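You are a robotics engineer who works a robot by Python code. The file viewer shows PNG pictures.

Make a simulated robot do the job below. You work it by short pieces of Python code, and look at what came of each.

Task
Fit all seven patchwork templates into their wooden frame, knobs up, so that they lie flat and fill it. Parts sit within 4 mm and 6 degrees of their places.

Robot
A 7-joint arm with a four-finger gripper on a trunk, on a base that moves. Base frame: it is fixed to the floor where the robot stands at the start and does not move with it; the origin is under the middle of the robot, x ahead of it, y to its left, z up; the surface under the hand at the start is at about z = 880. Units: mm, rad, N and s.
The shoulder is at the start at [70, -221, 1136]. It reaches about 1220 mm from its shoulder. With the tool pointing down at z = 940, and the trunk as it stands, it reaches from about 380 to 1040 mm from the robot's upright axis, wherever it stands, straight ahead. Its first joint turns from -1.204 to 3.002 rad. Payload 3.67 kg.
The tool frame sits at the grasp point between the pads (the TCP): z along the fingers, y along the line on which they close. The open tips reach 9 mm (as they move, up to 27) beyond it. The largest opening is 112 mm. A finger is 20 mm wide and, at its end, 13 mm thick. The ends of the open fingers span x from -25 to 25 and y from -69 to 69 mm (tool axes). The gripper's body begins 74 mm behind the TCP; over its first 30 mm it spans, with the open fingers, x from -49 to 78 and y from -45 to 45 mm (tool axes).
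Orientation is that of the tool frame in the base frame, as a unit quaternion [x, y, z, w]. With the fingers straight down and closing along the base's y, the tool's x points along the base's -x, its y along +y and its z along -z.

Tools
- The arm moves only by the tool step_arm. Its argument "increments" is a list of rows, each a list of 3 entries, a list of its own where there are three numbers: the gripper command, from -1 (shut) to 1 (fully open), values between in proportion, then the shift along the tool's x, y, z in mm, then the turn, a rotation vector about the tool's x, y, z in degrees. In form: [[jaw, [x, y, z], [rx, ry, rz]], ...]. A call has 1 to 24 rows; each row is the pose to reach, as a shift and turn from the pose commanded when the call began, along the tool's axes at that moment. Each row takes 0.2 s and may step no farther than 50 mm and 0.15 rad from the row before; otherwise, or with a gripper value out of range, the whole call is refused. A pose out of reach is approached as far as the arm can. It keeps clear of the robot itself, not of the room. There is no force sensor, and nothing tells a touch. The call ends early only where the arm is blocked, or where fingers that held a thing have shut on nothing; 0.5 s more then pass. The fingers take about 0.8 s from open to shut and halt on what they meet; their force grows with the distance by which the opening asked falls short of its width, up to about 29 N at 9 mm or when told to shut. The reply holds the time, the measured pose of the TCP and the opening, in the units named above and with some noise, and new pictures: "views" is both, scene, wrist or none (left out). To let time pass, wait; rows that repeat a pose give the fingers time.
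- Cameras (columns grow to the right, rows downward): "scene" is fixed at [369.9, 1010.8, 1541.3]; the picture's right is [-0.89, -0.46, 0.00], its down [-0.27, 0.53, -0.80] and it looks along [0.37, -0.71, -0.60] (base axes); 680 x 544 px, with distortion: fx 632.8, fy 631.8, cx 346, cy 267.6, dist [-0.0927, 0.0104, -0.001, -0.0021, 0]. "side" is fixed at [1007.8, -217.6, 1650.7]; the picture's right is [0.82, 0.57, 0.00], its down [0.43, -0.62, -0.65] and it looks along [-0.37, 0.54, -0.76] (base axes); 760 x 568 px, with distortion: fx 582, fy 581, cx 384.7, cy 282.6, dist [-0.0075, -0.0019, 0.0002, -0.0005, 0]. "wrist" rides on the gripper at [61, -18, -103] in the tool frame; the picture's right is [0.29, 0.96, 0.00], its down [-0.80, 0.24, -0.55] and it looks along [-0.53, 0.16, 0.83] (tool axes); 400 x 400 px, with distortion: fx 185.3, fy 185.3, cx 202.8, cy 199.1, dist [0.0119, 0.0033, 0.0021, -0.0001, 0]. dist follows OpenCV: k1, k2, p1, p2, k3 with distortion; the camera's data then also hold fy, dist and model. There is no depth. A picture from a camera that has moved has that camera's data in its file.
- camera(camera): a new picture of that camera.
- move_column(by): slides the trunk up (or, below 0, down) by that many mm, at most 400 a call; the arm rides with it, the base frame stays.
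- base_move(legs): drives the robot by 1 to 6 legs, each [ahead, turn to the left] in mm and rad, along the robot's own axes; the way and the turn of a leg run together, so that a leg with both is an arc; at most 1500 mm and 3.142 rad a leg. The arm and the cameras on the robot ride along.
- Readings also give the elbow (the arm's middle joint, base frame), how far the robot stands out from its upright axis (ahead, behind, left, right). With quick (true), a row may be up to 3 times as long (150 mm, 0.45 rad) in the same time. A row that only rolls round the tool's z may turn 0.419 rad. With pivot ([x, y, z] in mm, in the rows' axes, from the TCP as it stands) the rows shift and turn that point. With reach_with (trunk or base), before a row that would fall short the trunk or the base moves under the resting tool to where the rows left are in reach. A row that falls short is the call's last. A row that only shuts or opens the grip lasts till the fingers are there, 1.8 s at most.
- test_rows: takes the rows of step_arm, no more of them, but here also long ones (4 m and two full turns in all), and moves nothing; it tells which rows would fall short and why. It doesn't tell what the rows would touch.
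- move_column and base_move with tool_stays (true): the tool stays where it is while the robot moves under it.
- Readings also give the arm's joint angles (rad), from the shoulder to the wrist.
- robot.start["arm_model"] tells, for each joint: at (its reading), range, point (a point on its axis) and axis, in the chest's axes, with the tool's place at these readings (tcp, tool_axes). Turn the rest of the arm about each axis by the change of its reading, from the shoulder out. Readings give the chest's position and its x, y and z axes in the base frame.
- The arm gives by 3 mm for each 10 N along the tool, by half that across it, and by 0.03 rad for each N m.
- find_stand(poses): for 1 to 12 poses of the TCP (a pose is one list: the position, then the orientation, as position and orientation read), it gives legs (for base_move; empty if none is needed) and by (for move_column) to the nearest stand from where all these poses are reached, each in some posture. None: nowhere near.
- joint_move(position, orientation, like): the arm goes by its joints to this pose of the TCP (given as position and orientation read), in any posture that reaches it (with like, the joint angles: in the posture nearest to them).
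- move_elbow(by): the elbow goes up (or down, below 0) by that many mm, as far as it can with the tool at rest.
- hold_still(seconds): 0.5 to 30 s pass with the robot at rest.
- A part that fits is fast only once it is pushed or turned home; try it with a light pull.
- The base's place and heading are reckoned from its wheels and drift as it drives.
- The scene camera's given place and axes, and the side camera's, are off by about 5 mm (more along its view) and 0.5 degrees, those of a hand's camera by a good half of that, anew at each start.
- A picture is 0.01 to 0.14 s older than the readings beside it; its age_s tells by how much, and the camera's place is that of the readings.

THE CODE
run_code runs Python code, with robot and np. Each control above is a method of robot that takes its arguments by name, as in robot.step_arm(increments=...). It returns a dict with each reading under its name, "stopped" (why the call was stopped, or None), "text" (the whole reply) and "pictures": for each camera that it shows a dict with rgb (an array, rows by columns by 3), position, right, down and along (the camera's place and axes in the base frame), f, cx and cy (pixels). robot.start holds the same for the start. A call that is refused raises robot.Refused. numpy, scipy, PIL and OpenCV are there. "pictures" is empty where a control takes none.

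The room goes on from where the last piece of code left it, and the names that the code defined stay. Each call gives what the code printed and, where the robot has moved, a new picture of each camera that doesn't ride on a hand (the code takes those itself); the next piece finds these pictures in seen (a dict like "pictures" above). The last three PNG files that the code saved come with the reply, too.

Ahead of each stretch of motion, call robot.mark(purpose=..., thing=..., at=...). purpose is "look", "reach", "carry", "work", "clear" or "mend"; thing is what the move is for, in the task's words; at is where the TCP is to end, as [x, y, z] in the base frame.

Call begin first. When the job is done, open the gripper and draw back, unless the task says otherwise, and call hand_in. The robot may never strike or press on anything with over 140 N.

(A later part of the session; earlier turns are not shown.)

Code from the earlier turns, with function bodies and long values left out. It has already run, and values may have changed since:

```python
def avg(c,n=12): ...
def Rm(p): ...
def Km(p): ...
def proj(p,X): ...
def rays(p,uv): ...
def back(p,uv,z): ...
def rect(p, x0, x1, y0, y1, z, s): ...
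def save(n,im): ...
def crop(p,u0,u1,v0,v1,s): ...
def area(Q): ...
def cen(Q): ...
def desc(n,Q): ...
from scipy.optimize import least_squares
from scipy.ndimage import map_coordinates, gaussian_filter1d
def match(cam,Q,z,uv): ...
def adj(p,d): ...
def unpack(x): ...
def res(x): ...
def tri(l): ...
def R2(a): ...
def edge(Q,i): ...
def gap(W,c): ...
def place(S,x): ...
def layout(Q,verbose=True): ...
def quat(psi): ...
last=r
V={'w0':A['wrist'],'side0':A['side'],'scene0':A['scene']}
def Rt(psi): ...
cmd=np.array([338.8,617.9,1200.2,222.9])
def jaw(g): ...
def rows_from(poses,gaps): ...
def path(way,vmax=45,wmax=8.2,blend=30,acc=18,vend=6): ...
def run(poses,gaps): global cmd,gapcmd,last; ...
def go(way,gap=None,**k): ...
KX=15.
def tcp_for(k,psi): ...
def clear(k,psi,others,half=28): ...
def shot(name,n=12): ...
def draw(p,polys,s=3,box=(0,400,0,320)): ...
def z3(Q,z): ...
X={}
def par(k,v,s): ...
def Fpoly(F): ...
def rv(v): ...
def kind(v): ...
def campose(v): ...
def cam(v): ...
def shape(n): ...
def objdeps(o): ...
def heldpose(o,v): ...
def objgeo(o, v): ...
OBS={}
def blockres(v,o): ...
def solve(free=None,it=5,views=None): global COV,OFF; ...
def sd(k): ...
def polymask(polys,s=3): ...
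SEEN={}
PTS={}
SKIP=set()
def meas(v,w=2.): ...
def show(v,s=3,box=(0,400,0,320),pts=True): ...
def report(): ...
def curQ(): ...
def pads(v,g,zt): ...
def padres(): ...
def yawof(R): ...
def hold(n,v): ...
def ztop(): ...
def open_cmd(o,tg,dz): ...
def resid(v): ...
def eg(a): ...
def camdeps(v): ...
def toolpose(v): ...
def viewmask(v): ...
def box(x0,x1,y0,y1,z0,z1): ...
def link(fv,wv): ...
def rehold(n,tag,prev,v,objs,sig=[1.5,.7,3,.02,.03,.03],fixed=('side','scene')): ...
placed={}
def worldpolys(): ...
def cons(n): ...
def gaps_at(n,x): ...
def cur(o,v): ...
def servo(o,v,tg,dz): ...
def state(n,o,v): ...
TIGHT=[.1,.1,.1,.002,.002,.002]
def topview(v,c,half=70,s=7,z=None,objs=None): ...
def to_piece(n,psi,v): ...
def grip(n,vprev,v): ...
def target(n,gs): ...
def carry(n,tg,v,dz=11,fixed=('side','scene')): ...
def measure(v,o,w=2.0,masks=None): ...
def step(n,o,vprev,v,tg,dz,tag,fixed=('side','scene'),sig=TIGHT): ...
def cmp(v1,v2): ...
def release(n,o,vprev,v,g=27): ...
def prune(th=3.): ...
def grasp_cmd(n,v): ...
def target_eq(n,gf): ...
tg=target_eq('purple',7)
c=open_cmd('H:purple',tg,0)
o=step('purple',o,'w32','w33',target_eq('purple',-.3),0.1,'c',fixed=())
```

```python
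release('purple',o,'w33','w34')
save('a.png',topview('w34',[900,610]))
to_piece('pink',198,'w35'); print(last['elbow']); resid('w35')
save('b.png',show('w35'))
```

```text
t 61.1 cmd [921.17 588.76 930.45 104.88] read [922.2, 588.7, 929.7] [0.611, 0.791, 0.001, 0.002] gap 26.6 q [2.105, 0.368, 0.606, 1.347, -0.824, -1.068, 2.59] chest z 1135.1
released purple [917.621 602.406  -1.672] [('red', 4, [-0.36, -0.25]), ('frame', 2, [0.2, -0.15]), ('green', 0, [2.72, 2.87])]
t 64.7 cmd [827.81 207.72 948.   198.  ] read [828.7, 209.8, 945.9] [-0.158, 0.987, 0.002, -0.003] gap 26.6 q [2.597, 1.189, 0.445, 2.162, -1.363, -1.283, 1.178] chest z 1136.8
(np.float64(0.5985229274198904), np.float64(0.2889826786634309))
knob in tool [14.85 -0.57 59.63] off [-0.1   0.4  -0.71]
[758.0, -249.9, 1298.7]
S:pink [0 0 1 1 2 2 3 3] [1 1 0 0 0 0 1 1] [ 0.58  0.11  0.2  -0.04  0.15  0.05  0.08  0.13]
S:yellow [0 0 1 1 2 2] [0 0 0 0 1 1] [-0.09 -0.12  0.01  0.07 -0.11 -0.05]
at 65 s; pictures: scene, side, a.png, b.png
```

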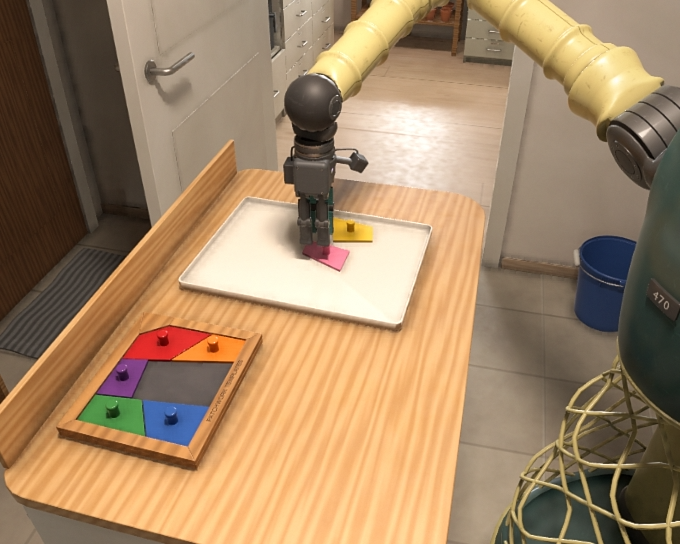

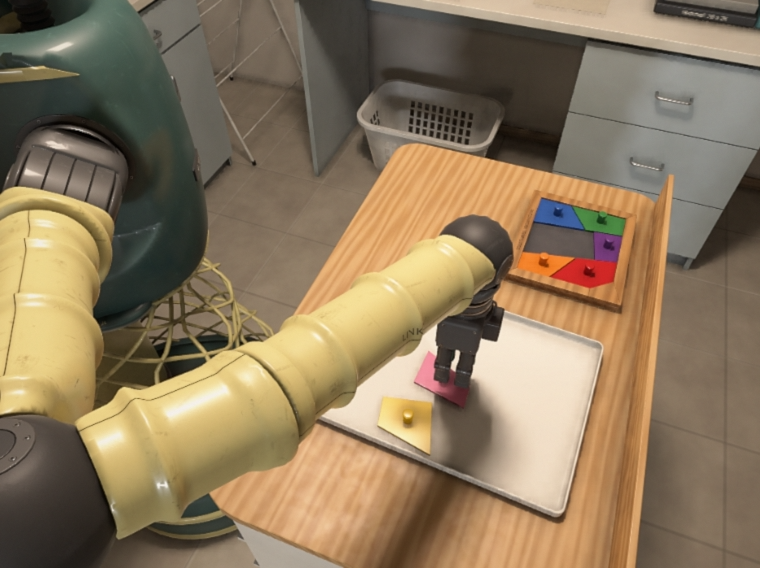

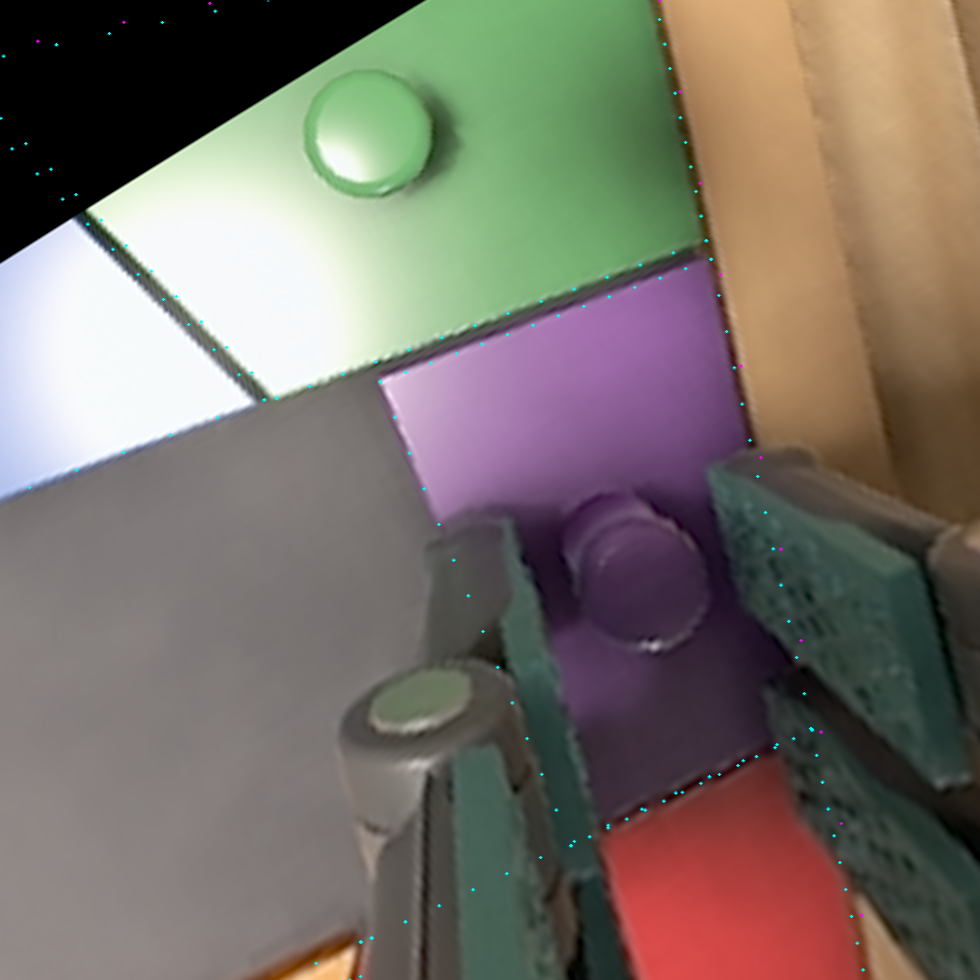

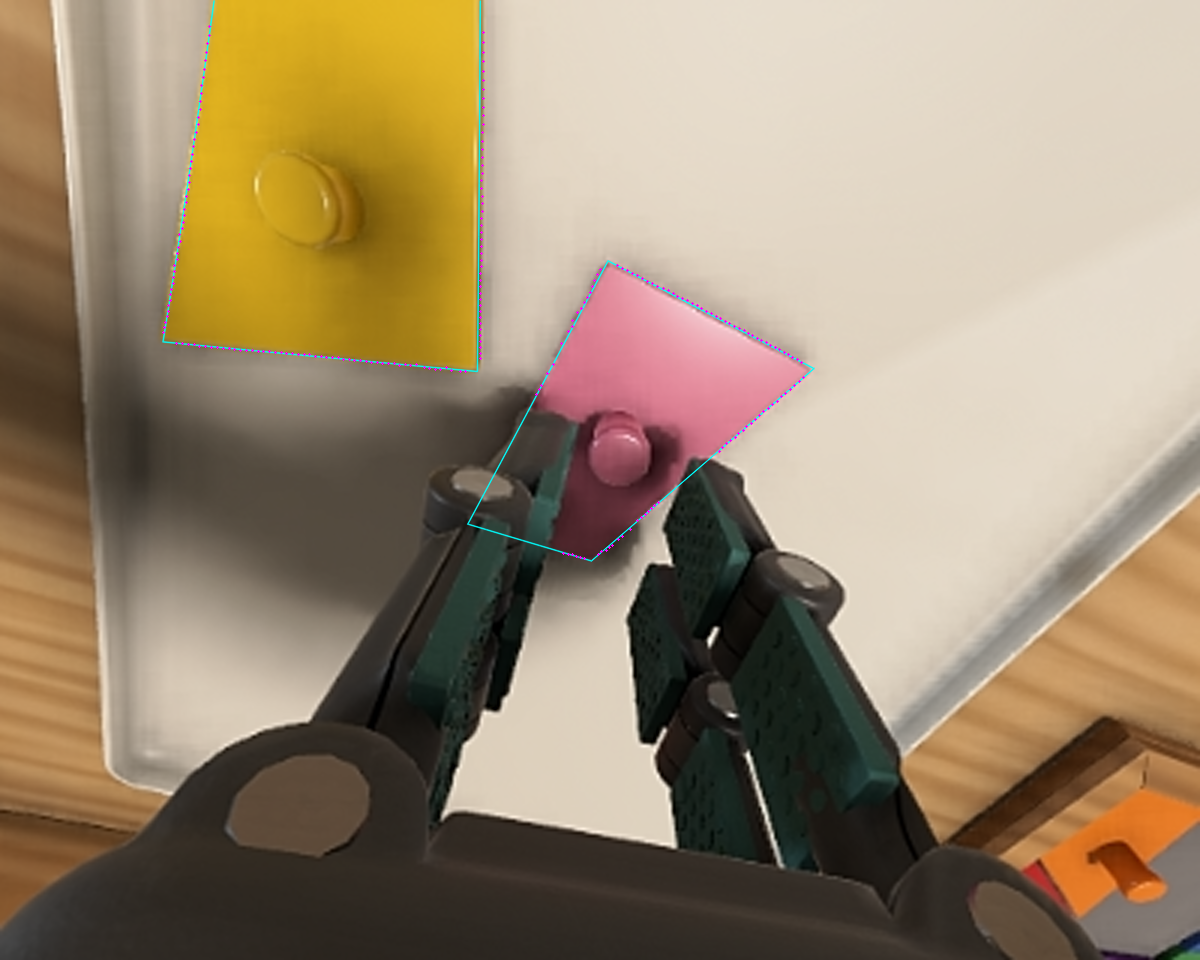

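```python
for k in range(35,60):
    for e in range(5): SKIP.add(('scene%d'%k,'F',e)); SKIP.add(('side%d'%k,'F',e))
for c in ['scene','side']:
    V[c+'35']=avg(c,4); SEEN[c+'35']=['F']+list(placed.values()); meas(c+'35',1.5); resid(c+'35')
grip('pink','w35','w36'); prune(); resid('w36')
tg=target_eq('pink',2.6); print(gaps_at('pink',tg))
def carry(n,tg,v,dz=11,fixed=('side','scene')):
    c=open_cmd('H:'+n,tg,dz)
    robot.mark(purpose='carry',thing=n+' template',at=[float(c[0]),float(c[1]),float(c[2]-dz)])
    d=c[:2]-cmd[:2]; d/=np.linalg.norm(d); c[:3]-=[-.5,.6,-.4]
    go([cmd+[0,0,62,0],[*(c[:2]-d*4),982,c[3]],c],blend=27,vend=4)
    shot(v); o=rehold(n,'a','H:'+n,v,['F']+list(placed.values()),fixed=fixed,sig=TIGHT); state(n,o,v); return o
o=carry('pink',tg,'w37',dz=9,fixed=()); print(last['elbow'])
resid('w37')
save('a.png',show('w37'))
save('b.png',cmp('w36','w37'))
```

```text
P:green [0 0] [0. 0.] [-0.03  0.01]
P:blue [0 0] [0. 0.] [-0.04  0.08]
P:red [4 4] [0.95 0.95] [0.05 0.11]
P:orange [3 3] [0.95 0.95] [0.16 0.23]
P:purple [0 0] [0.95 0.95] [-1.44 -1.43]
P:green [0 0] [0.95 0.95] [0.34 0.28]
P:blue [0 0] [0.95 0.95] [0.26 0.29]
P:red [4 4] [0. 0.] [0.19 0.15]
P:orange [3 3] [0. 0.] [0.07 0.08]
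P:purple [0 0] [0.95 0.95] [-0.94 -1.19]
t 66.0 cmd [828.04 207.27 921.67 198.  ] read [829.3, 208.3, 919.8] [-0.156, 0.988, 0.002, -0.003] gap 15.7 q [2.552, 1.19, 0.435, 2.164, -1.401, -1.243, 1.187] chest z 1136.8
(np.float64(0.6262661366467567), np.float64(0.2844537234126547)) H:pink [14.92  0.71 32.84] [-18.04  -0.21  -0.33] off [ 0.31 -0.44 -1.23]
pruned [('w10', 'S:red', 0), ('side0', 'S:yellow', 0), ('w35', 'S:pink', 0), ('scene35', 'P:purple', 0), ('side35', 'P:purple', 0)]
S:yellow [0 0 1 1 2 2] [0 0 0 0 1 1] [ 0.   -0.01  0.05 -0.06 -0.   -0.01]
[('orange', 3, [1.15, 0.96]), ('blue', 0, [1.09, 1.02]), ('frame', 4, [2.53, 2.67])]
t 69.5 cmd [821.07 547.33 938.13 117.78] read [820.5, 549.1, 937.8] [0.517, 0.856, -0.003, 0.001] gap 15.7 q [2.217, 0.426, 0.628, 1.658, -0.929, -0.997, 2.581] chest z 1136.3
(np.float64(0.5783783622718366), np.float64(0.2874835254159918)) H:pink:a [14.81  0.   32.64] [-18.21  -0.22  -0.34] sd [0.779 0.259 0.528 0.003 0.006 0.005] off [ 0.13  0.63 -0.21] dv [ 0.709   0.6529 -0.3543 -0.0003  0.0009  0.0003]
at [814.24 560.97] -80.38 dz 9.38 corners dz [9.2 9.9 9.7 8.8] [('orange', 3, [0.82, 0.6]), ('blue', 0, [1.63, 1.46]), ('frame', 4, [2.55, 2.41])]
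[759.9, 136.8, 1403.7]
F [2 2 3 3 4 4] [0 0 0 0 0 0] [-0.08  0.23 -0.12  0.01  0.04  0.03]
P:green [0 0] [0. 0.] [-0.04  0.02]
P:blue [0 0] [0. 0.] [-0.14  0.26]
P:purple [0 0 3 3] [0.95 0.95 0.95 0.95] [0.1  0.24 0.19 0.16]
H:pink:a [0 0 2 2] [0.95 0.95 0.   0.  ] [-0.01  0.02  0.02 -0.01]
at 69 s; pictures: scene, side, a.png, b.png
```

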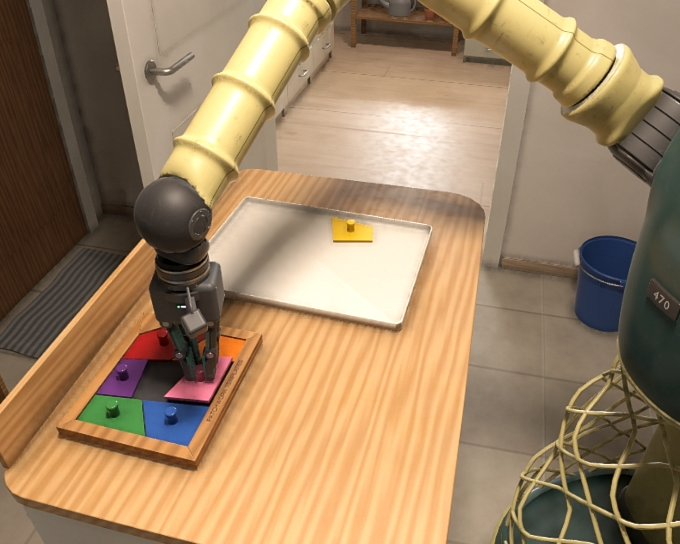

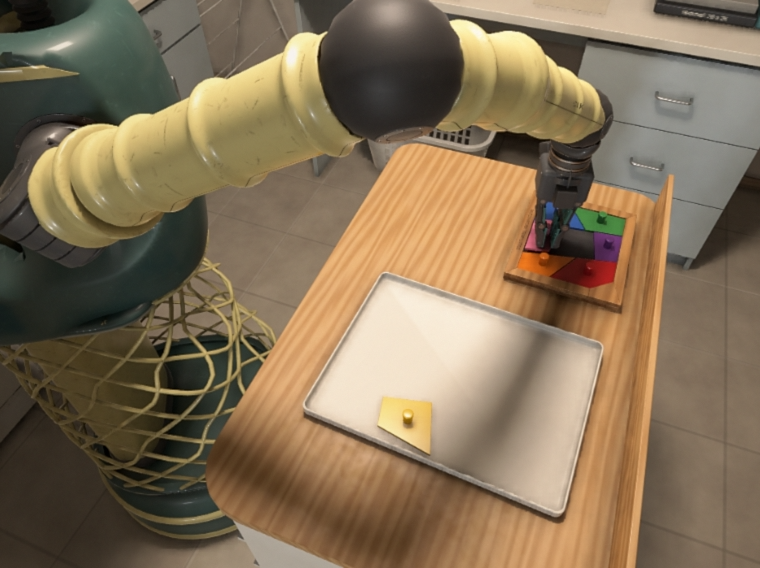

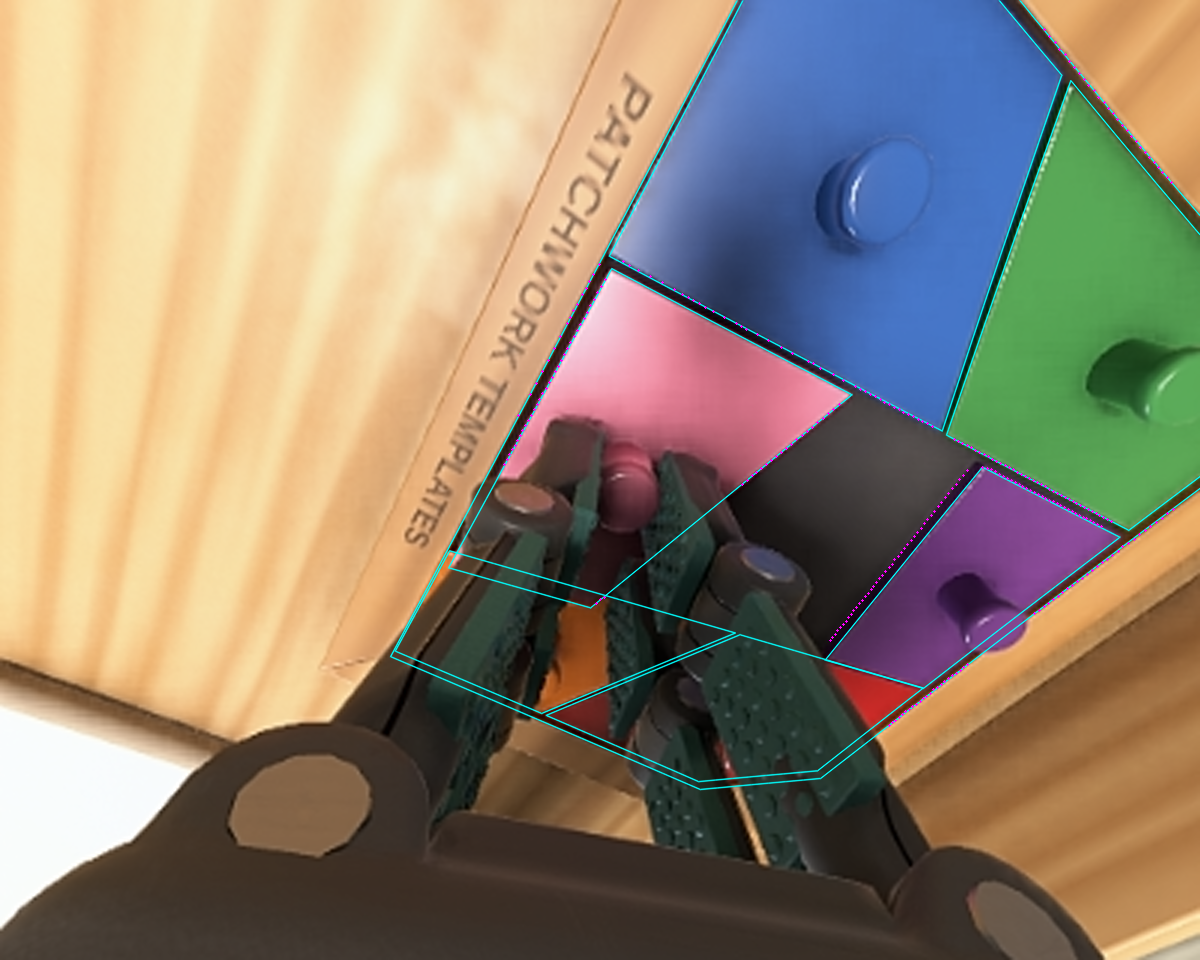

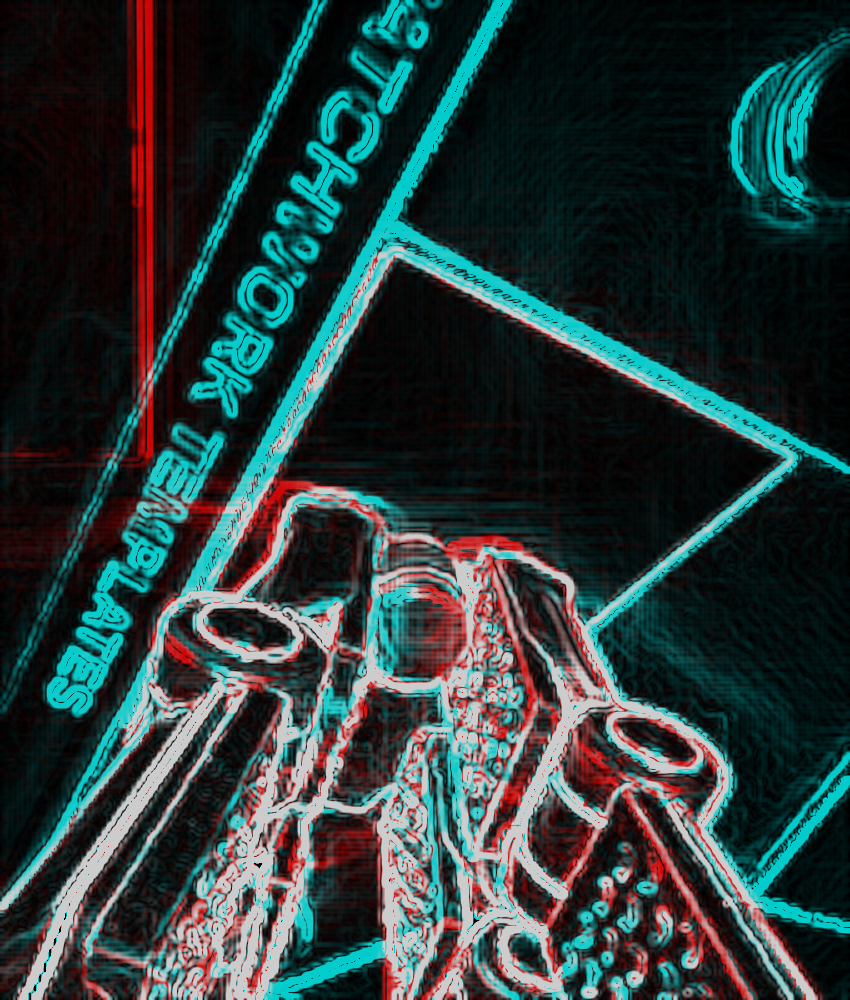

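```python
FORCE={}
_measure2=measure
def measure(v,o,w=2.0,masks=None):
    _measure2(v,o,w,masks)
    if (v,o) not in FORCE: return
    p=cam(v); img=p['rgb']; Q,dn=objgeo(o,v); masks=masks or viewmask(v); m=masks[0 if o[0]=='H' else 1]; R=Rm(p)
    out=[z for z in zip(*OBS[v,o]) if z[0] not in FORCE[v,o]] if (v,o) in OBS else []
    w=min(w,1.3); ss=np.arange(-w-1.,w+1.01,.125)
    for i in FORCE[v,o]:
        a,b=Q[i],Q[(i+1)%len(Q)]; L=np.linalg.norm(b-a); t=(b-a)/L; n=np.array([t[1],-t[0],0]); facing=(p['position']-a)@n>0; lev=.8*facing
        Y=a+lev*dn+np.linspace(2,L-2,int(L*1.5))[:,None]*t; uv=proj(p,Y); ok=((uv>8)&(uv<391)).all(1); Y=Y[ok]; uv=uv[ok]
        ok=m[np.round(uv[:,1]).astype(int),np.round(uv[:,0]).astype(int)]==0; Y=Y[ok];uv=uv[ok]
        if len(Y)<6: continue
        tt=proj(p,Y+t)-uv; tt/=np.linalg.norm(tt,axis=1)[:,None]; nn=np.c_[tt[:,1],-tt[:,0]]; nn*=np.sign(((proj(p,Y+n)-uv)*nn).sum(1))[:,None]
        side=np.abs(((proj(p,Y+dn)-uv)*nn).sum(1)).mean()
        G=uv[:,None]+ss[None,:,None]*nn[:,None]
        pr=gaussian_filter1d(np.stack([map_coordinates(img[...,c],[G[...,1],G[...,0]],order=1) for c in range(3)],-1),2,axis=0,mode='nearest')
        wv=pr[:,np.abs(ss-1.1)<.3].mean(1)-pr[:,:6].mean(1); wv/=np.linalg.norm(wv,axis=1)[:,None]+1e-6
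        gr=gaussian_filter1d((pr*wv[:,None]).sum(-1),4,axis=1,order=1,mode='nearest'); d=ss[gr.argmax(1)]
        ok=(np.abs(d)<=w)&(np.abs(d-np.median(d))<.7)
        if ok.sum()<6: continue
        e=(uv+d[:,None]*nn)[ok]; rr=rays(p,e)@R.T; rr/=rr[:,2:]; h=len(e)//2
        sg=np.sqrt(.15**2+.5/len(e)+(.25*min(side,2.5)*facing)**2)
        for q in (rr[:h].mean(0),rr[h:].mean(0)): out.append((i,lev,q,sg,0.))
        PTS[v,o]+=list(e)
    if out: OBS[v,o]=[np.array(z) for z in zip(*out)]
FORCE['w36','H:pink']=[0,1,2,3]; FORCE['w37',o]=[1,3]
for k in range(2):
    meas('w36',1.3); meas('w37',1.3); solve(it=2)
resid('w36'); resid('w37'); print(X[o].round(3),sd(o).round(3)); state('pink',o,'w37')
for v in SEEN:
    if v[0]=='w' and 'cmd' in V[v]:
        R,t=toolpose(v); c=V[v]['cmd']; print(v,c.round(1),(t+R@[15,0,32]-c[:3]-Rt(c[3])@[15,0,32]).round(2),round(yawof(R)-c[3],2))
```

```text
S:yellow [0 0 1 1 2 2] [0 0 0 0 1 1] [ 0.04 -0.03  0.06 -0.05  0.01  0.  ]
H:pink [0 0 2 2 3 3] [0.8 0.8 0.  0.  0.8 0.8] [-0.09 -0.31 -0.12 -0.12 -0.18 -0.15]
F [2 2 3 3 4 4] [0 0 0 0 0 0] [-0.06  0.27 -0.12  0.01  0.04  0.02]
P:green [0 0] [0. 0.] [-0.04  0.04]
P:blue [0 0] [0. 0.] [-0.14  0.26]
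P:purple [0 0 3 3] [0.95 0.95 0.95 0.95] [0.09 0.23 0.19 0.15]
H:pink:a [0 0 2 2 3 3] [0.95 0.95 0.   0.   0.8  0.8 ] [ 0.06  0.11 -0.02  0.09  0.21  0.1 ]
[14.563  0.003 32.797 -0.316 -0.005 -0.004] [0.145 0.122 0.488 0.003 0.006 0.005]
at [814.38 560.74] -80.27 dz 9.22 corners dz [9.1 9.7 9.4 8.7] [('orange', 3, [0.49, 0.34]), ('blue', 0, [1.82, 1.78]), ('frame', 4, [2.58, 2.59])]
w2 [ 700.  235. 1030.  172.] [ 0.16  0.19 -0.12] 0.06
w3 [725.9 184.9 952.  160. ] [ 0.94 -0.54 -0.51] 0.08
w4 [724.  184.7 919.6 160. ] [ 0.21  0.34 -0.08] -0.01
w5 [897.3 664.  962.9 200.2] [-1.01 -0.26 -0.86] 0.09
w6 [896.  661.6 927.9 199.9] [-2.22 -0.29 -0.09] 0.35
w7 [898.5 664.  926.4 199.8] [-1.71 -0.55 -0.31] 0.01
w8 [898.5 664.  926.4 199.8] [-1.45 -0.53  1.16] 0.03
w9 [925.5 314.2 948.  150. ] [-0.9   0.49 -0.47] 0.32
w10 [926.1 313.4 919.9 150. ] [-1.17  1.47  0.51] 0.16
w11 [825.2 625.5 940.8 163.2] [-1.05 -0.07  0.14] 0.12
w12 [825.2 625.8 928.8 162.8] [-1.54  0.94 -0.29] -0.07
w13 [823.5 627.5 927.9 163. ] [-0.72  0.26 -0.19] -0.22
w14 [822.7 628.2 927.7 163.2] [-0.21 -0.68 -0.37] 0.13
w15 [822.4 629.2 927.8 162.8] [ 0.26 -1.28 -0.11] 0.2
w16 [822.4 629.2 927.8 162.8] [-0.33  0.14 -0.42] 0.25
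w17 [964.3 189.2 948.  275. ] [ 1.14 -0.63 -1.13] 0.01
w18 [963.1 190.5 920.6 275. ] [ 1.15 -2.01 -1.41] -0.0
w19 [920.8 532.1 938.5 214.2] [-0.09 -0.08 -0.19] 0.1
w20 [921.5 532.2 928.7 214.4] [-0.22 -0.93 -1.65] -0.15
w21 [924.6 531.2 929.3 214.7] [-1.   -0.63 -0.49] -0.04
w22 [924.6 531.2 928.  214.7] [-0.39 -1.14 -0.06] -0.11
w23 [715.5 122.9 948.  262. ] [ 0.02 -0.75 -0.48] 0.22
w24 [715.5 123.9 920.1 262. ] [-0.36 -1.14 -0.46] 0.13
w25 [854.2 502.2 938.9 174.3] [-0.07  0.72  0.59] -0.05
w26 [854.3 501.5 928.2 174.3] [-0.74  0.22 -0.64] -0.07
w27 [853.7 497.6 928.2 174.4] [-0.18  0.7  -0.67] -0.19
w28 [853.7 497.6 928.2 174.4] [-0.46  0.03 -0.46] 0.19
w29 [768.6 303.4 948.  200. ] [-1.13  0.51  0.2 ] 0.07
w30 [769.7 302.7 920.8 200. ] [-0.46 -0.07  0.23] 0.14
w31 [914.3 586.  938.1 104.4] [-0.79  1.21 -0.64] -0.1
w32 [915.5 585.1 930.8 104.9] [ 0.23  0.71 -1.06] -0.16
w33 [921.2 588.8 930.4 104.9] [ 0.25 -1.08 -1.41] -0.18
w34 [921.2 588.8 930.4 104.9] [ 0.7  -1.02 -1.78] -0.17
w35 [827.8 207.7 948.  198. ] [-0.18  0.38 -0.85] 0.02
w36 [828.  207.3 921.7 198. ] [ 0.13 -0.4  -1.22] 0.03
w37 [821.1 547.3 938.1 117.8] [ 0.09  0.52 -0.23] 0.06
at 69 s; pictures: none, as the robot has not moved
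```

```python
tg=target_eq('pink',2.2)+[0.1,0.25,0]
FORCE['w38','H:pink:b']=[]
o=step('pink',o,'w37','w38',tg,1.6,'b',fixed=())
resid('w38')
save('a.png',topview('w38',[830,575])); save('b.png',cmp('w37','w38'))
```

```text
step [-0.41  0.79 -7.62  0.04]
t 70.5 cmd [820.66 548.12 930.51 117.82] read [821.7, 549.3, 927.9] [0.517, 0.856, -0.003, 0.001] gap 15.7 q [2.206, 0.421, 0.621, 1.658, -0.93, -0.984, 2.583] chest z 1136.3
(np.float64(0.5860411473568303), np.float64(0.2890973854558569)) H:pink:b [14.56  0.03 32.79] [-18.12  -0.29  -0.21] sd [0.173 0.146 0.494 0.003 0.006 0.005] off [-0.21 -0.02 -0.9 ] dv [ 0.7573 -0.032   0.8179 -0.0003 -0.0002 -0.0019]
at [813.63 560.79] -80.23 dz 0.9 corners dz [0.7 1.6 1.2 0.2] [('orange', 3, [0.83, 0.71]), ('blue', 0, [1.47, 1.49]), ('frame', 4, [1.86, 1.92])]
F [2 2 3 3] [0 0 0 0] [-0.06  0.07  0.02 -0.03]
P:green [0 0] [0. 0.] [-0.09 -0.06]
P:blue [0 0] [0. 0.] [0.11 0.18]
P:purple [0 0 3 3] [0.95 0.95 0.95 0.95] [0.36 0.34 0.12 0.1 ]
H:pink:b [2 2] [0. 0.] [0.01 0.01]
at 71 s; pictures: scene, side, a.png, b.png
```

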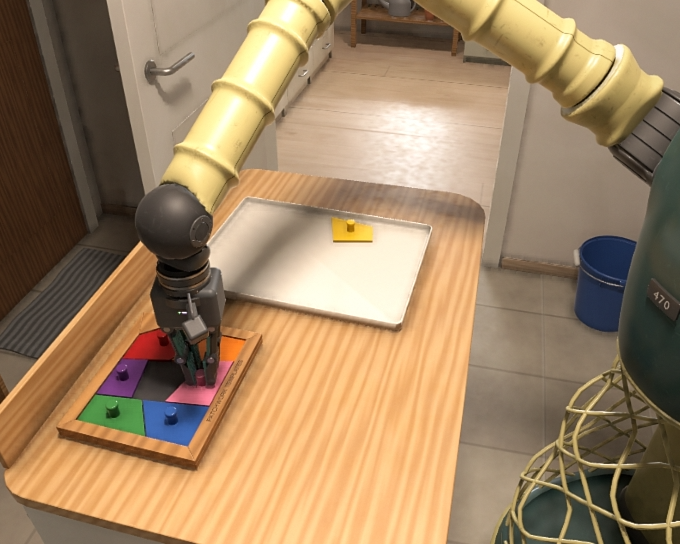

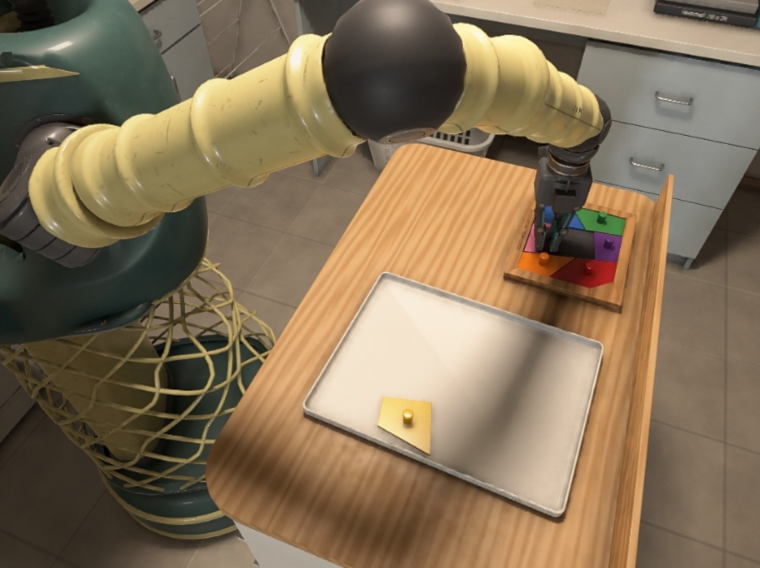

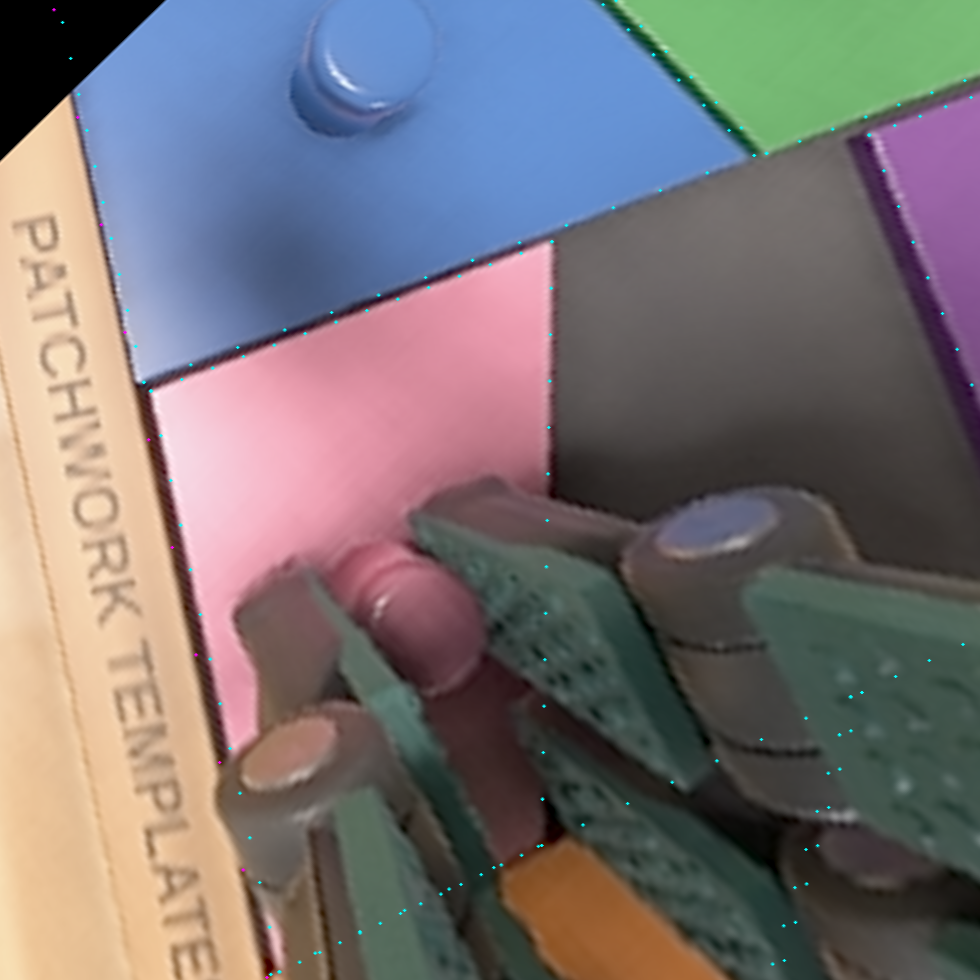

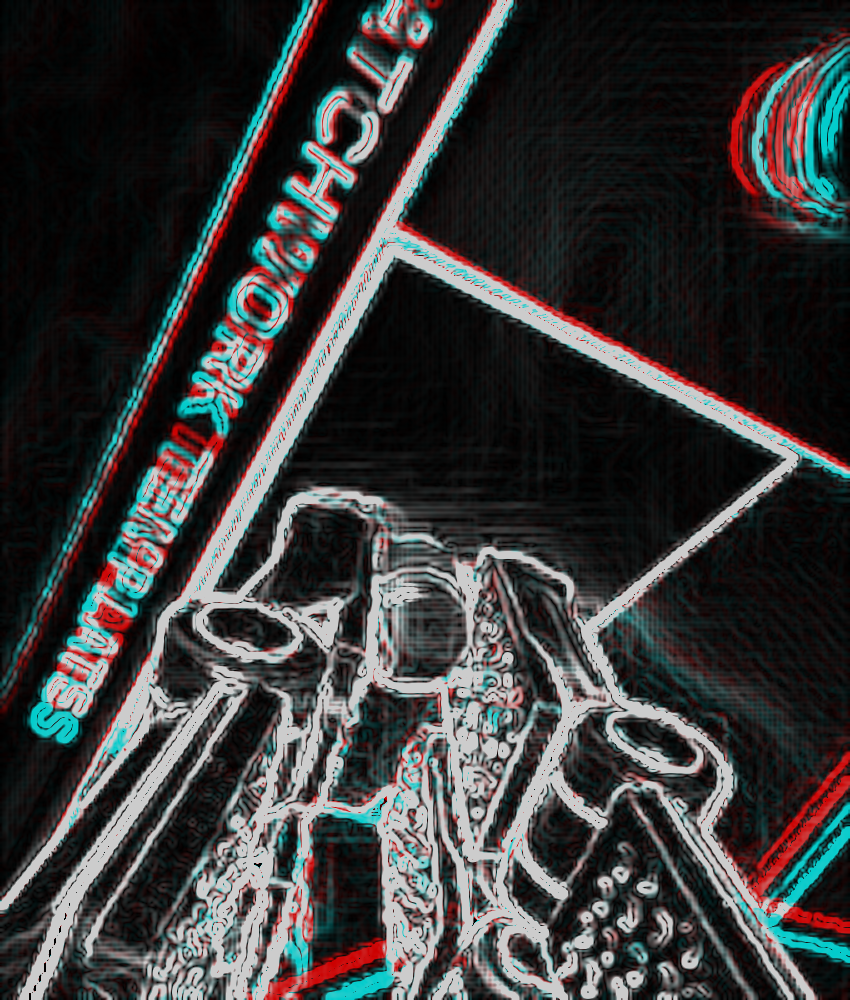

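```python
tg=target_eq('pink',-.4)+[-.08,0.4,0]
o=step('pink',o,'w38','w39',tg,0.1,'c',fixed=())
save('a.png',topview('w39',[830,575]))
```

```text
step [-2.3  -0.16 -0.8  -0.01]
t 71.1 cmd [818.36 547.96 929.72 117.81] read [818.1, 549.9, 928.4] [0.517, 0.856, -0.002, 0.001] gap 15.7 q [2.208, 0.419, 0.621, 1.663, -0.93, -0.981, 2.587] chest z 1136.3
(np.float64(0.5838447939789164), np.float64(0.283418033814943)) H:pink:c [14.56  0.03 32.79] [-18.1   -0.3   -0.22] sd [0.195 0.162 0.5   0.003 0.007 0.006] off [ 0.01  0.2  -0.9 ] dv [-0.0293 -0.0462  0.8196 -0.0001  0.0002 -0.0013]
at [811.6  560.91] -80.19 dz 0.14 corners dz [-0.1  0.7  0.4 -0.4] [('orange', 3, [1.79, 1.7]), ('blue', 0, [0.61, 0.69]), ('frame', 4, [-0.13, -0.01])]
at 71 s; pictures: scene, side, a.png
```

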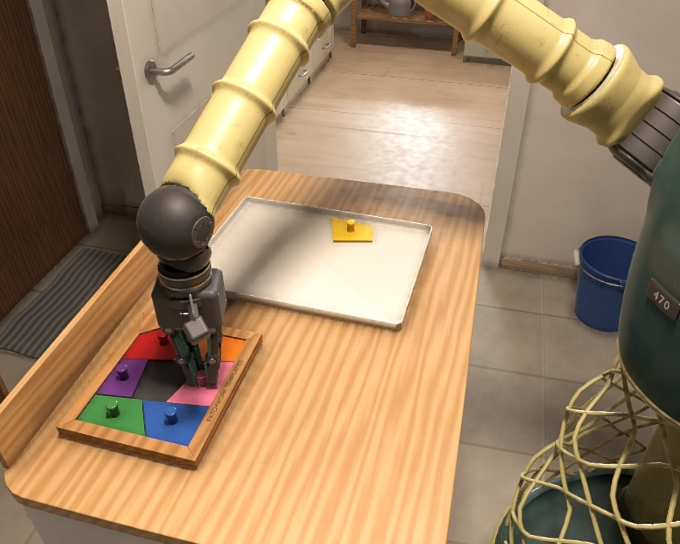

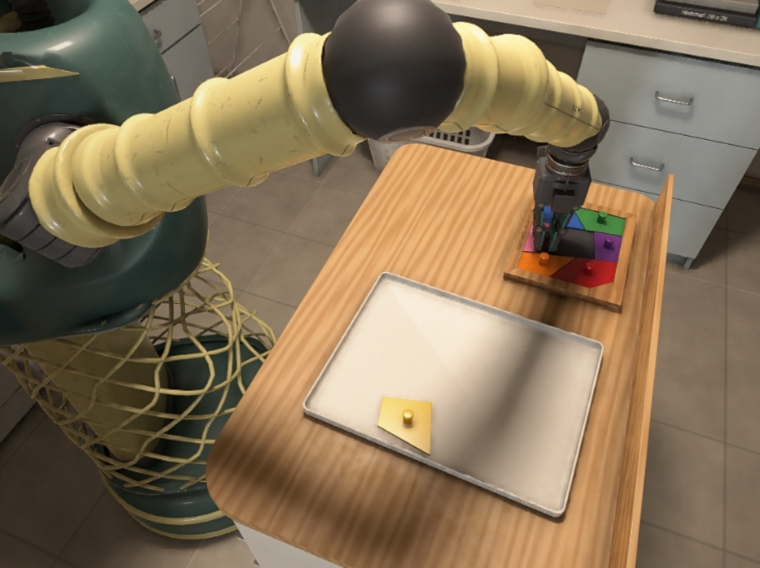

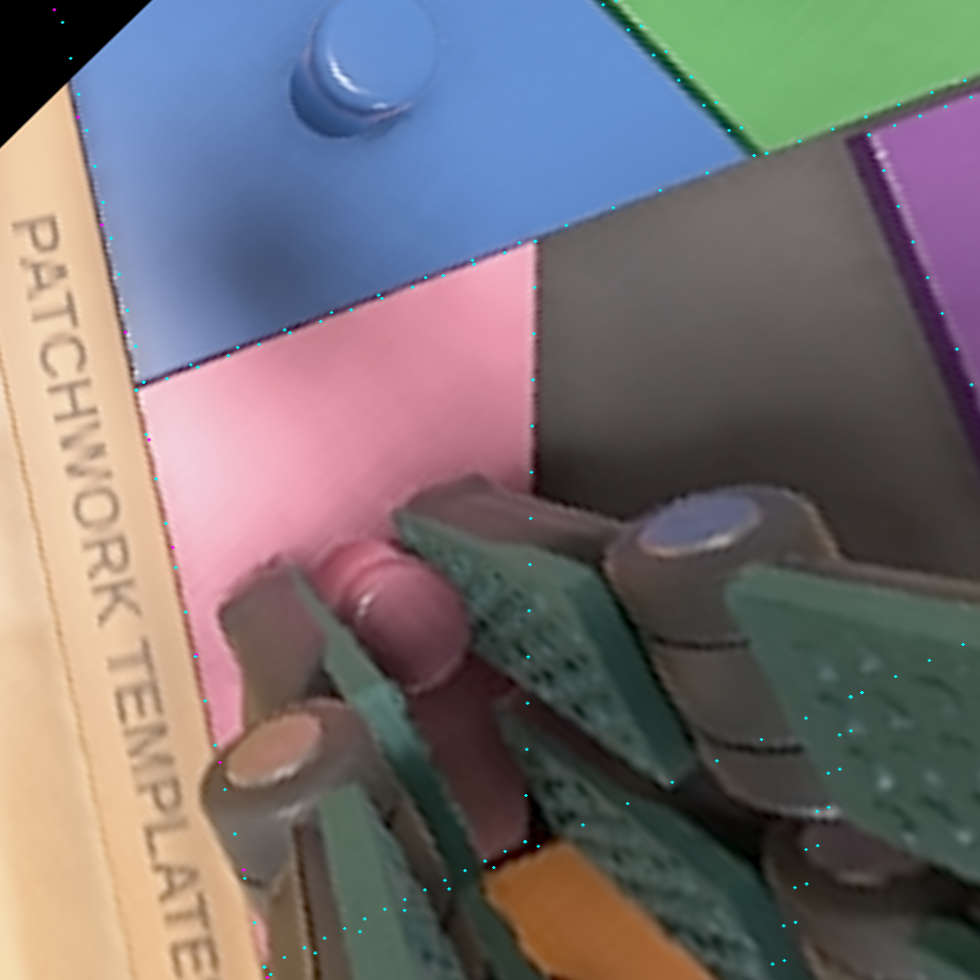

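```python
release('pink',o,'w39','w40')
to_piece('yellow',212,'w41'); print(last['elbow']); resid('w41')
for c in ['scene','side']:
    V[c+'41']=avg(c,4); SEEN[c+'41']=['F']+list(placed.values()); SKIP.add((c+'41','P:purple',0)); meas(c+'41',1.5); resid(c+'41')
save('a.png',np.hstack([show('scene41',5,(55,270,300,470)),show('side41',5,(500,640,160,330))]))
save('b.png',show('w41'))
print(gaps_at('yellow',target_eq('yellow',0)))
```

```text
t 71.7 cmd [818.36 547.96 929.72 117.81] read [818.9, 550.1, 928.6] [0.517, 0.856, -0.001, 0.0] gap 26.9 q [2.208, 0.417, 0.621, 1.662, -0.93, -0.979, 2.587] chest z 1136.3
released pink [811.75  560.906  -1.402] [('orange', 3, [1.82, 1.62]), ('blue', 0, [0.77, 0.69]), ('frame', 4, [0.19, 0.09])]
t 75.4 cmd [820.14 125.73 948.   212.  ] read [822.5, 126.5, 947.1] [-0.276, 0.961, 0.0, 0.0] gap 26.9 q [2.628, 1.545, 0.574, 2.238, -1.513, -1.604, 0.871] chest z 1136.0
(np.float64(0.62251437213987), np.float64(0.28603954632680023))
knob in tool [15.22  2.23 60.22] off [ 1.45 -1.79 -0.07]
[716.2, -341.0, 1149.3]
S:yellow [1 1 2 2 3 3] [0 0 0 0 1 1] [ 0.09 -0.08 -0.2   0.22 -1.36  0.23]
P:green [0 0] [0. 0.] [-0.03  0.01]
P:blue [0 0] [0. 0.] [-0.07  0.1 ]
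P:red [4 4] [0.95 0.95] [0.05 0.11]
P:orange [3 3] [0.95 0.95] [0.08 0.2 ]
P:pink [2 2] [0. 0.] [ 0.1 -0. ]
P:green [0 0] [0.95 0.95] [0.33 0.33]
P:blue [0 0] [0.95 0.95] [0.25 0.3 ]
P:red [4 4] [0. 0.] [0.13 0.13]
P:orange [3 3] [0. 0.] [0.03 0.01]
P:pink [2 2] [0.95 0.95] [-0.6  -0.61]
[('orange', 3, [1.37, 1.24]), ('red', 4, [1.38, 1.36]), ('purple', 0, [1.36, 1.56]), ('green', 0, [1.18, 1.2]), ('blue', 0, [1.49, 1.41]), ('pink', 2, [1.43, 1.49])]
at 75 s; pictures: scene, side, a.png, b.png
```

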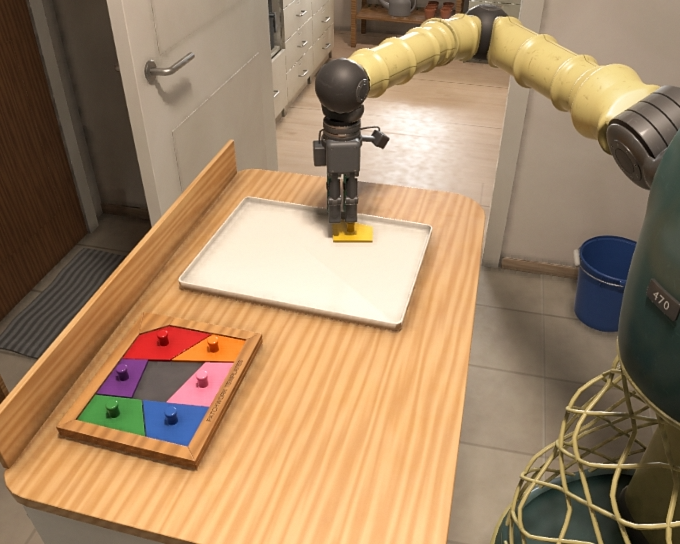

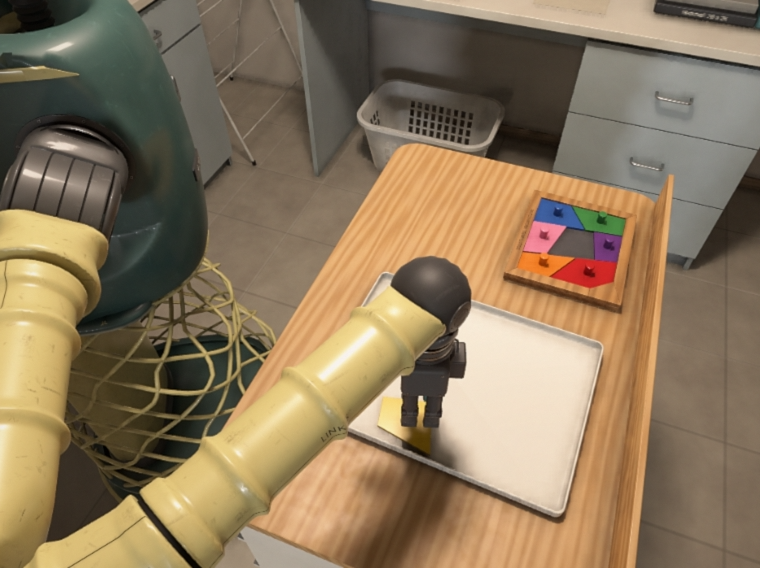

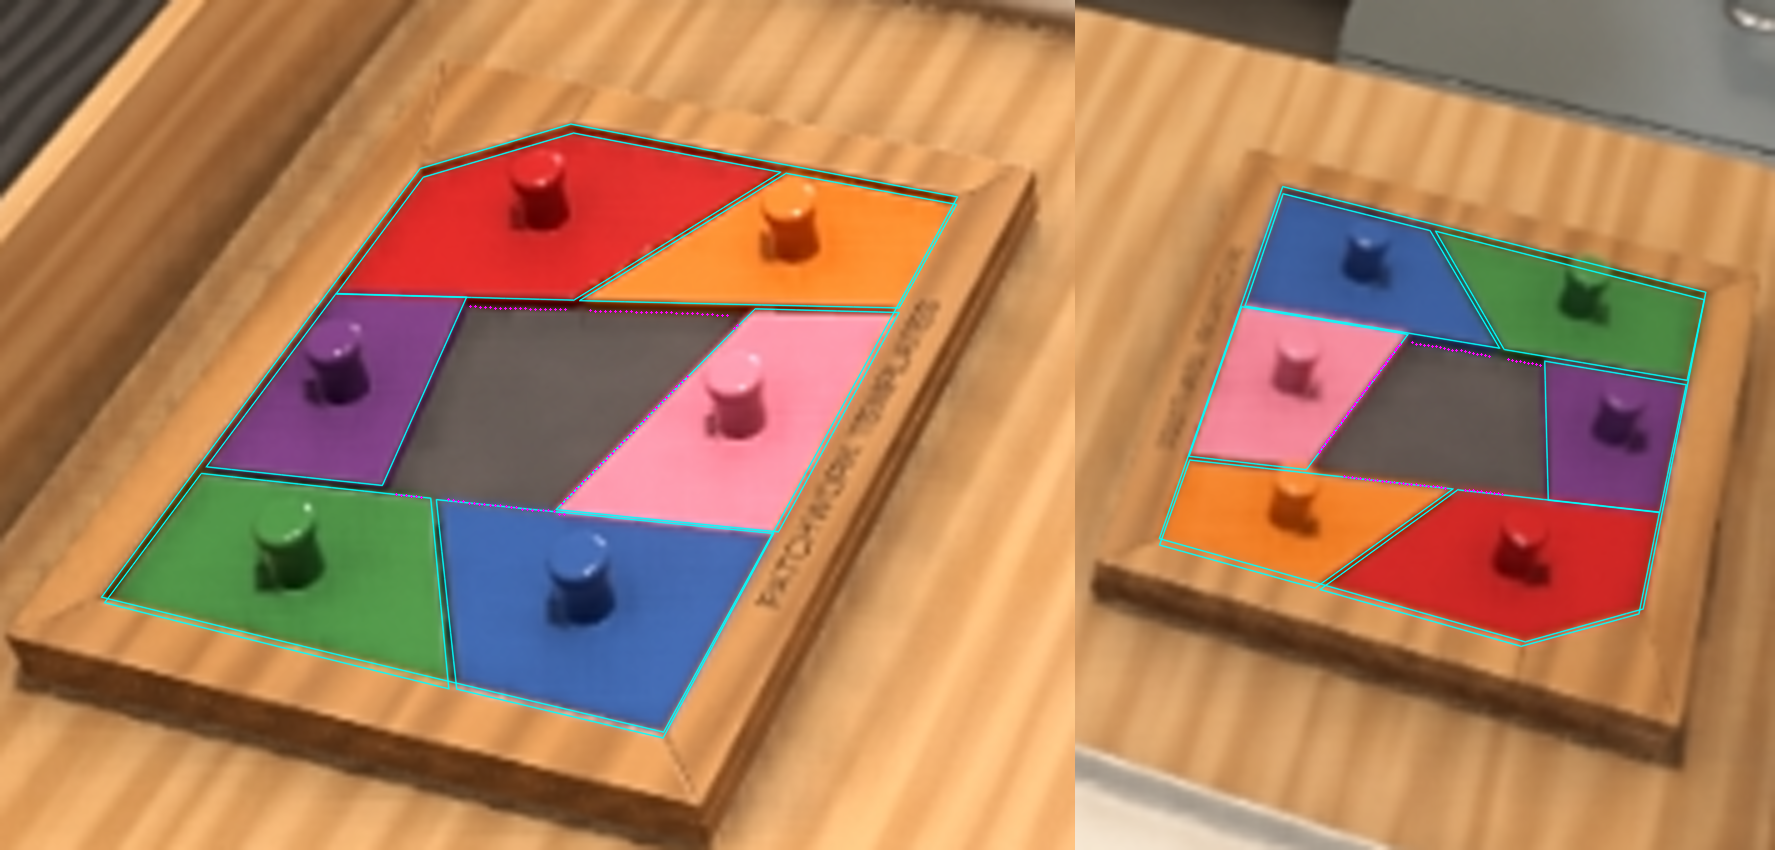

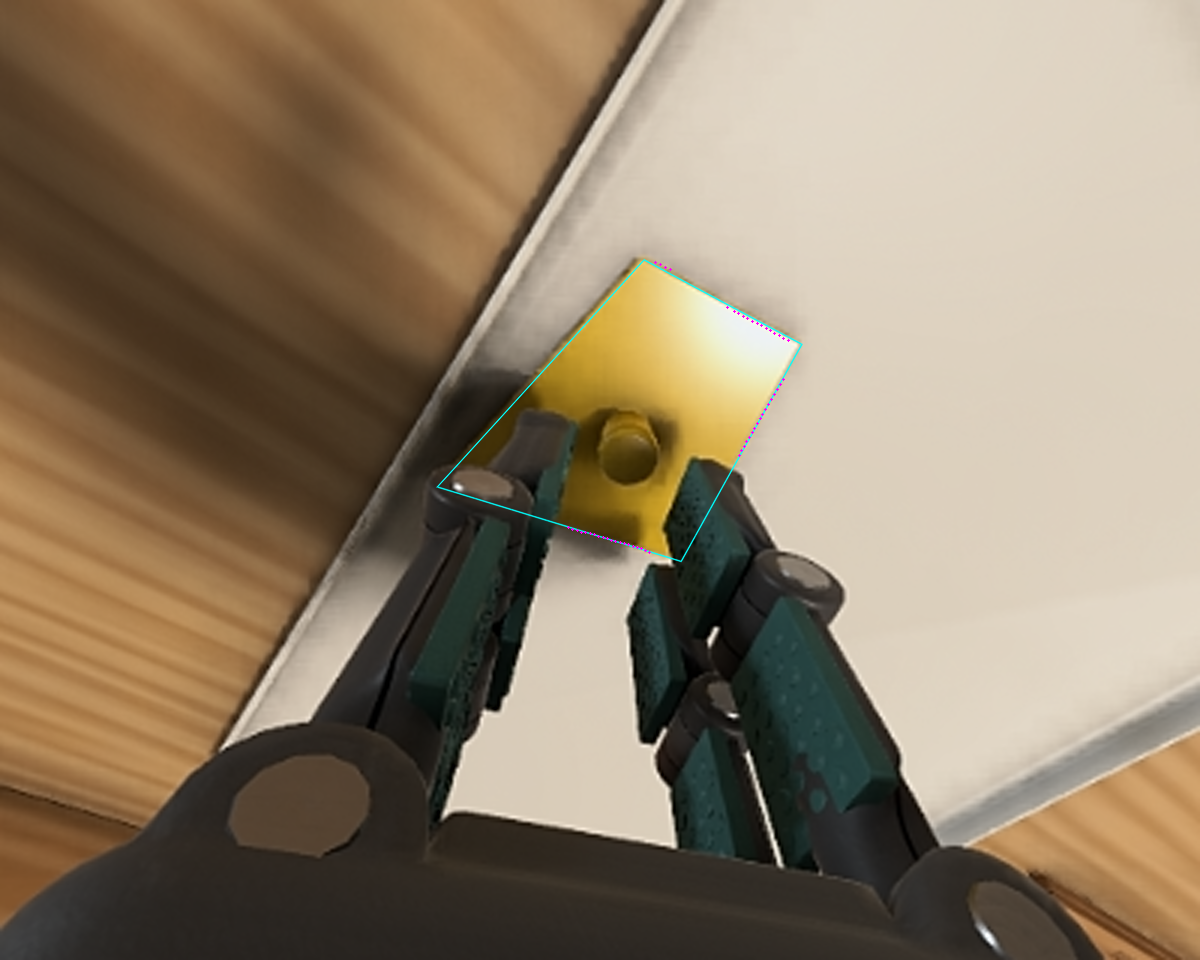

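```python
SKIP.add(('w41','S:yellow',3)); SKIP.add(('side41','P:pink',2)); meas('side41',1.3)
FORCE['w41','S:yellow']=[0,1,2]
for k in range(3): meas('w41',2); solve(it=2)
resid('w41'); desc('yellow',curQ()['yellow']); S,T,W=layout(curQ())
for (v,k) in OBS:
    if k=='S:yellow': print(v,OBS[v,k][0],(blockres(v,k)*OBS[v,k][3]).round(2))
save('a.png',show('w41',8,(130,280,75,200))); save('b.png',np.hstack([show('w35',6,(45,170,0,135)),show('w23',6,(5,165,70,205))]))
print(gaps_at('yellow',target_eq('yellow',0)))
```

```text
S:yellow [0 0 1 1 2 2] [0.8 0.8 0.  0.  0.  0. ] [-0.22  0.24  0.1  -0.06  0.13 -0.14]
yellow area 4743 cen [807.5 117.8] <112.1> 85.0 <63.1> 80.9 <93.3> 72.0 <91.5> 46.7
gaps [0.93 0.8 ] rms 0.13
purple [916.4 603.7] -95.7
blue [808.9 631.8] 12.8
green [882.7 658.1] 40.1
pink [812.5 560.6] -80.4
orange [839.2 500.2] -88.0
yellow [866.9 577.2] -94.4
red [911.7 523. ] -60.8
scene0 [0 0 1 1 2 2 3 3] [ 0.05 -0.    0.08  0.05  0.08  0.03  0.23  0.38]
w0 [0 0 1 1 2 2 3 3] [ 0.05  0.05  0.01  0.08  0.12  0.05 -0.02  0.19]
w2 [1 1 2 2] [-0.11 -0.07 -0.05 -0.1 ]
w3 [1 1 2 2] [-0.1  -0.1  -0.19 -0.22]
w4 [0 0 3 3] [-0.02  0.08  0.06 -0.12]
w17 [0 0 1 1 2 2] [-0.12  0.39  0.02  0.04 -0.04 -0.01]
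w18 [1 1 2 2] [0.02 0.06 0.12 0.11]
w23 [1 1 2 2 3 3] [ 0.01  0.02  0.07 -0.03  0.03  0.02]
w24 [1 1 2 2 3 3] [-0.12 -0.04  0.07  0.07 -0.09 -0.08]
w29 [2 2] [-0.04  0.  ]
side0 [2 2] [0.13 0.11]
w35 [0 0 1 1 2 2] [ 0.01 -0.15 -0.02  0.09 -0.12 -0.04]
w36 [0 0 1 1 2 2] [ 0.07 -0.06  0.05 -0.04  0.    0.01]
w41 [0 0 1 1 2 2] [-0.22  0.24  0.1  -0.06  0.13 -0.14]
[('orange', 3, [1.37, 1.19]), ('red', 4, [1.3, 1.3]), ('purple', 0, [1.35, 1.53]), ('green', 0, [1.01, 1.11]), ('blue', 0, [1.41, 1.53]), ('pink', 2, [1.33, 1.55])]
at 75 s; pictures: a.png, b.png
```

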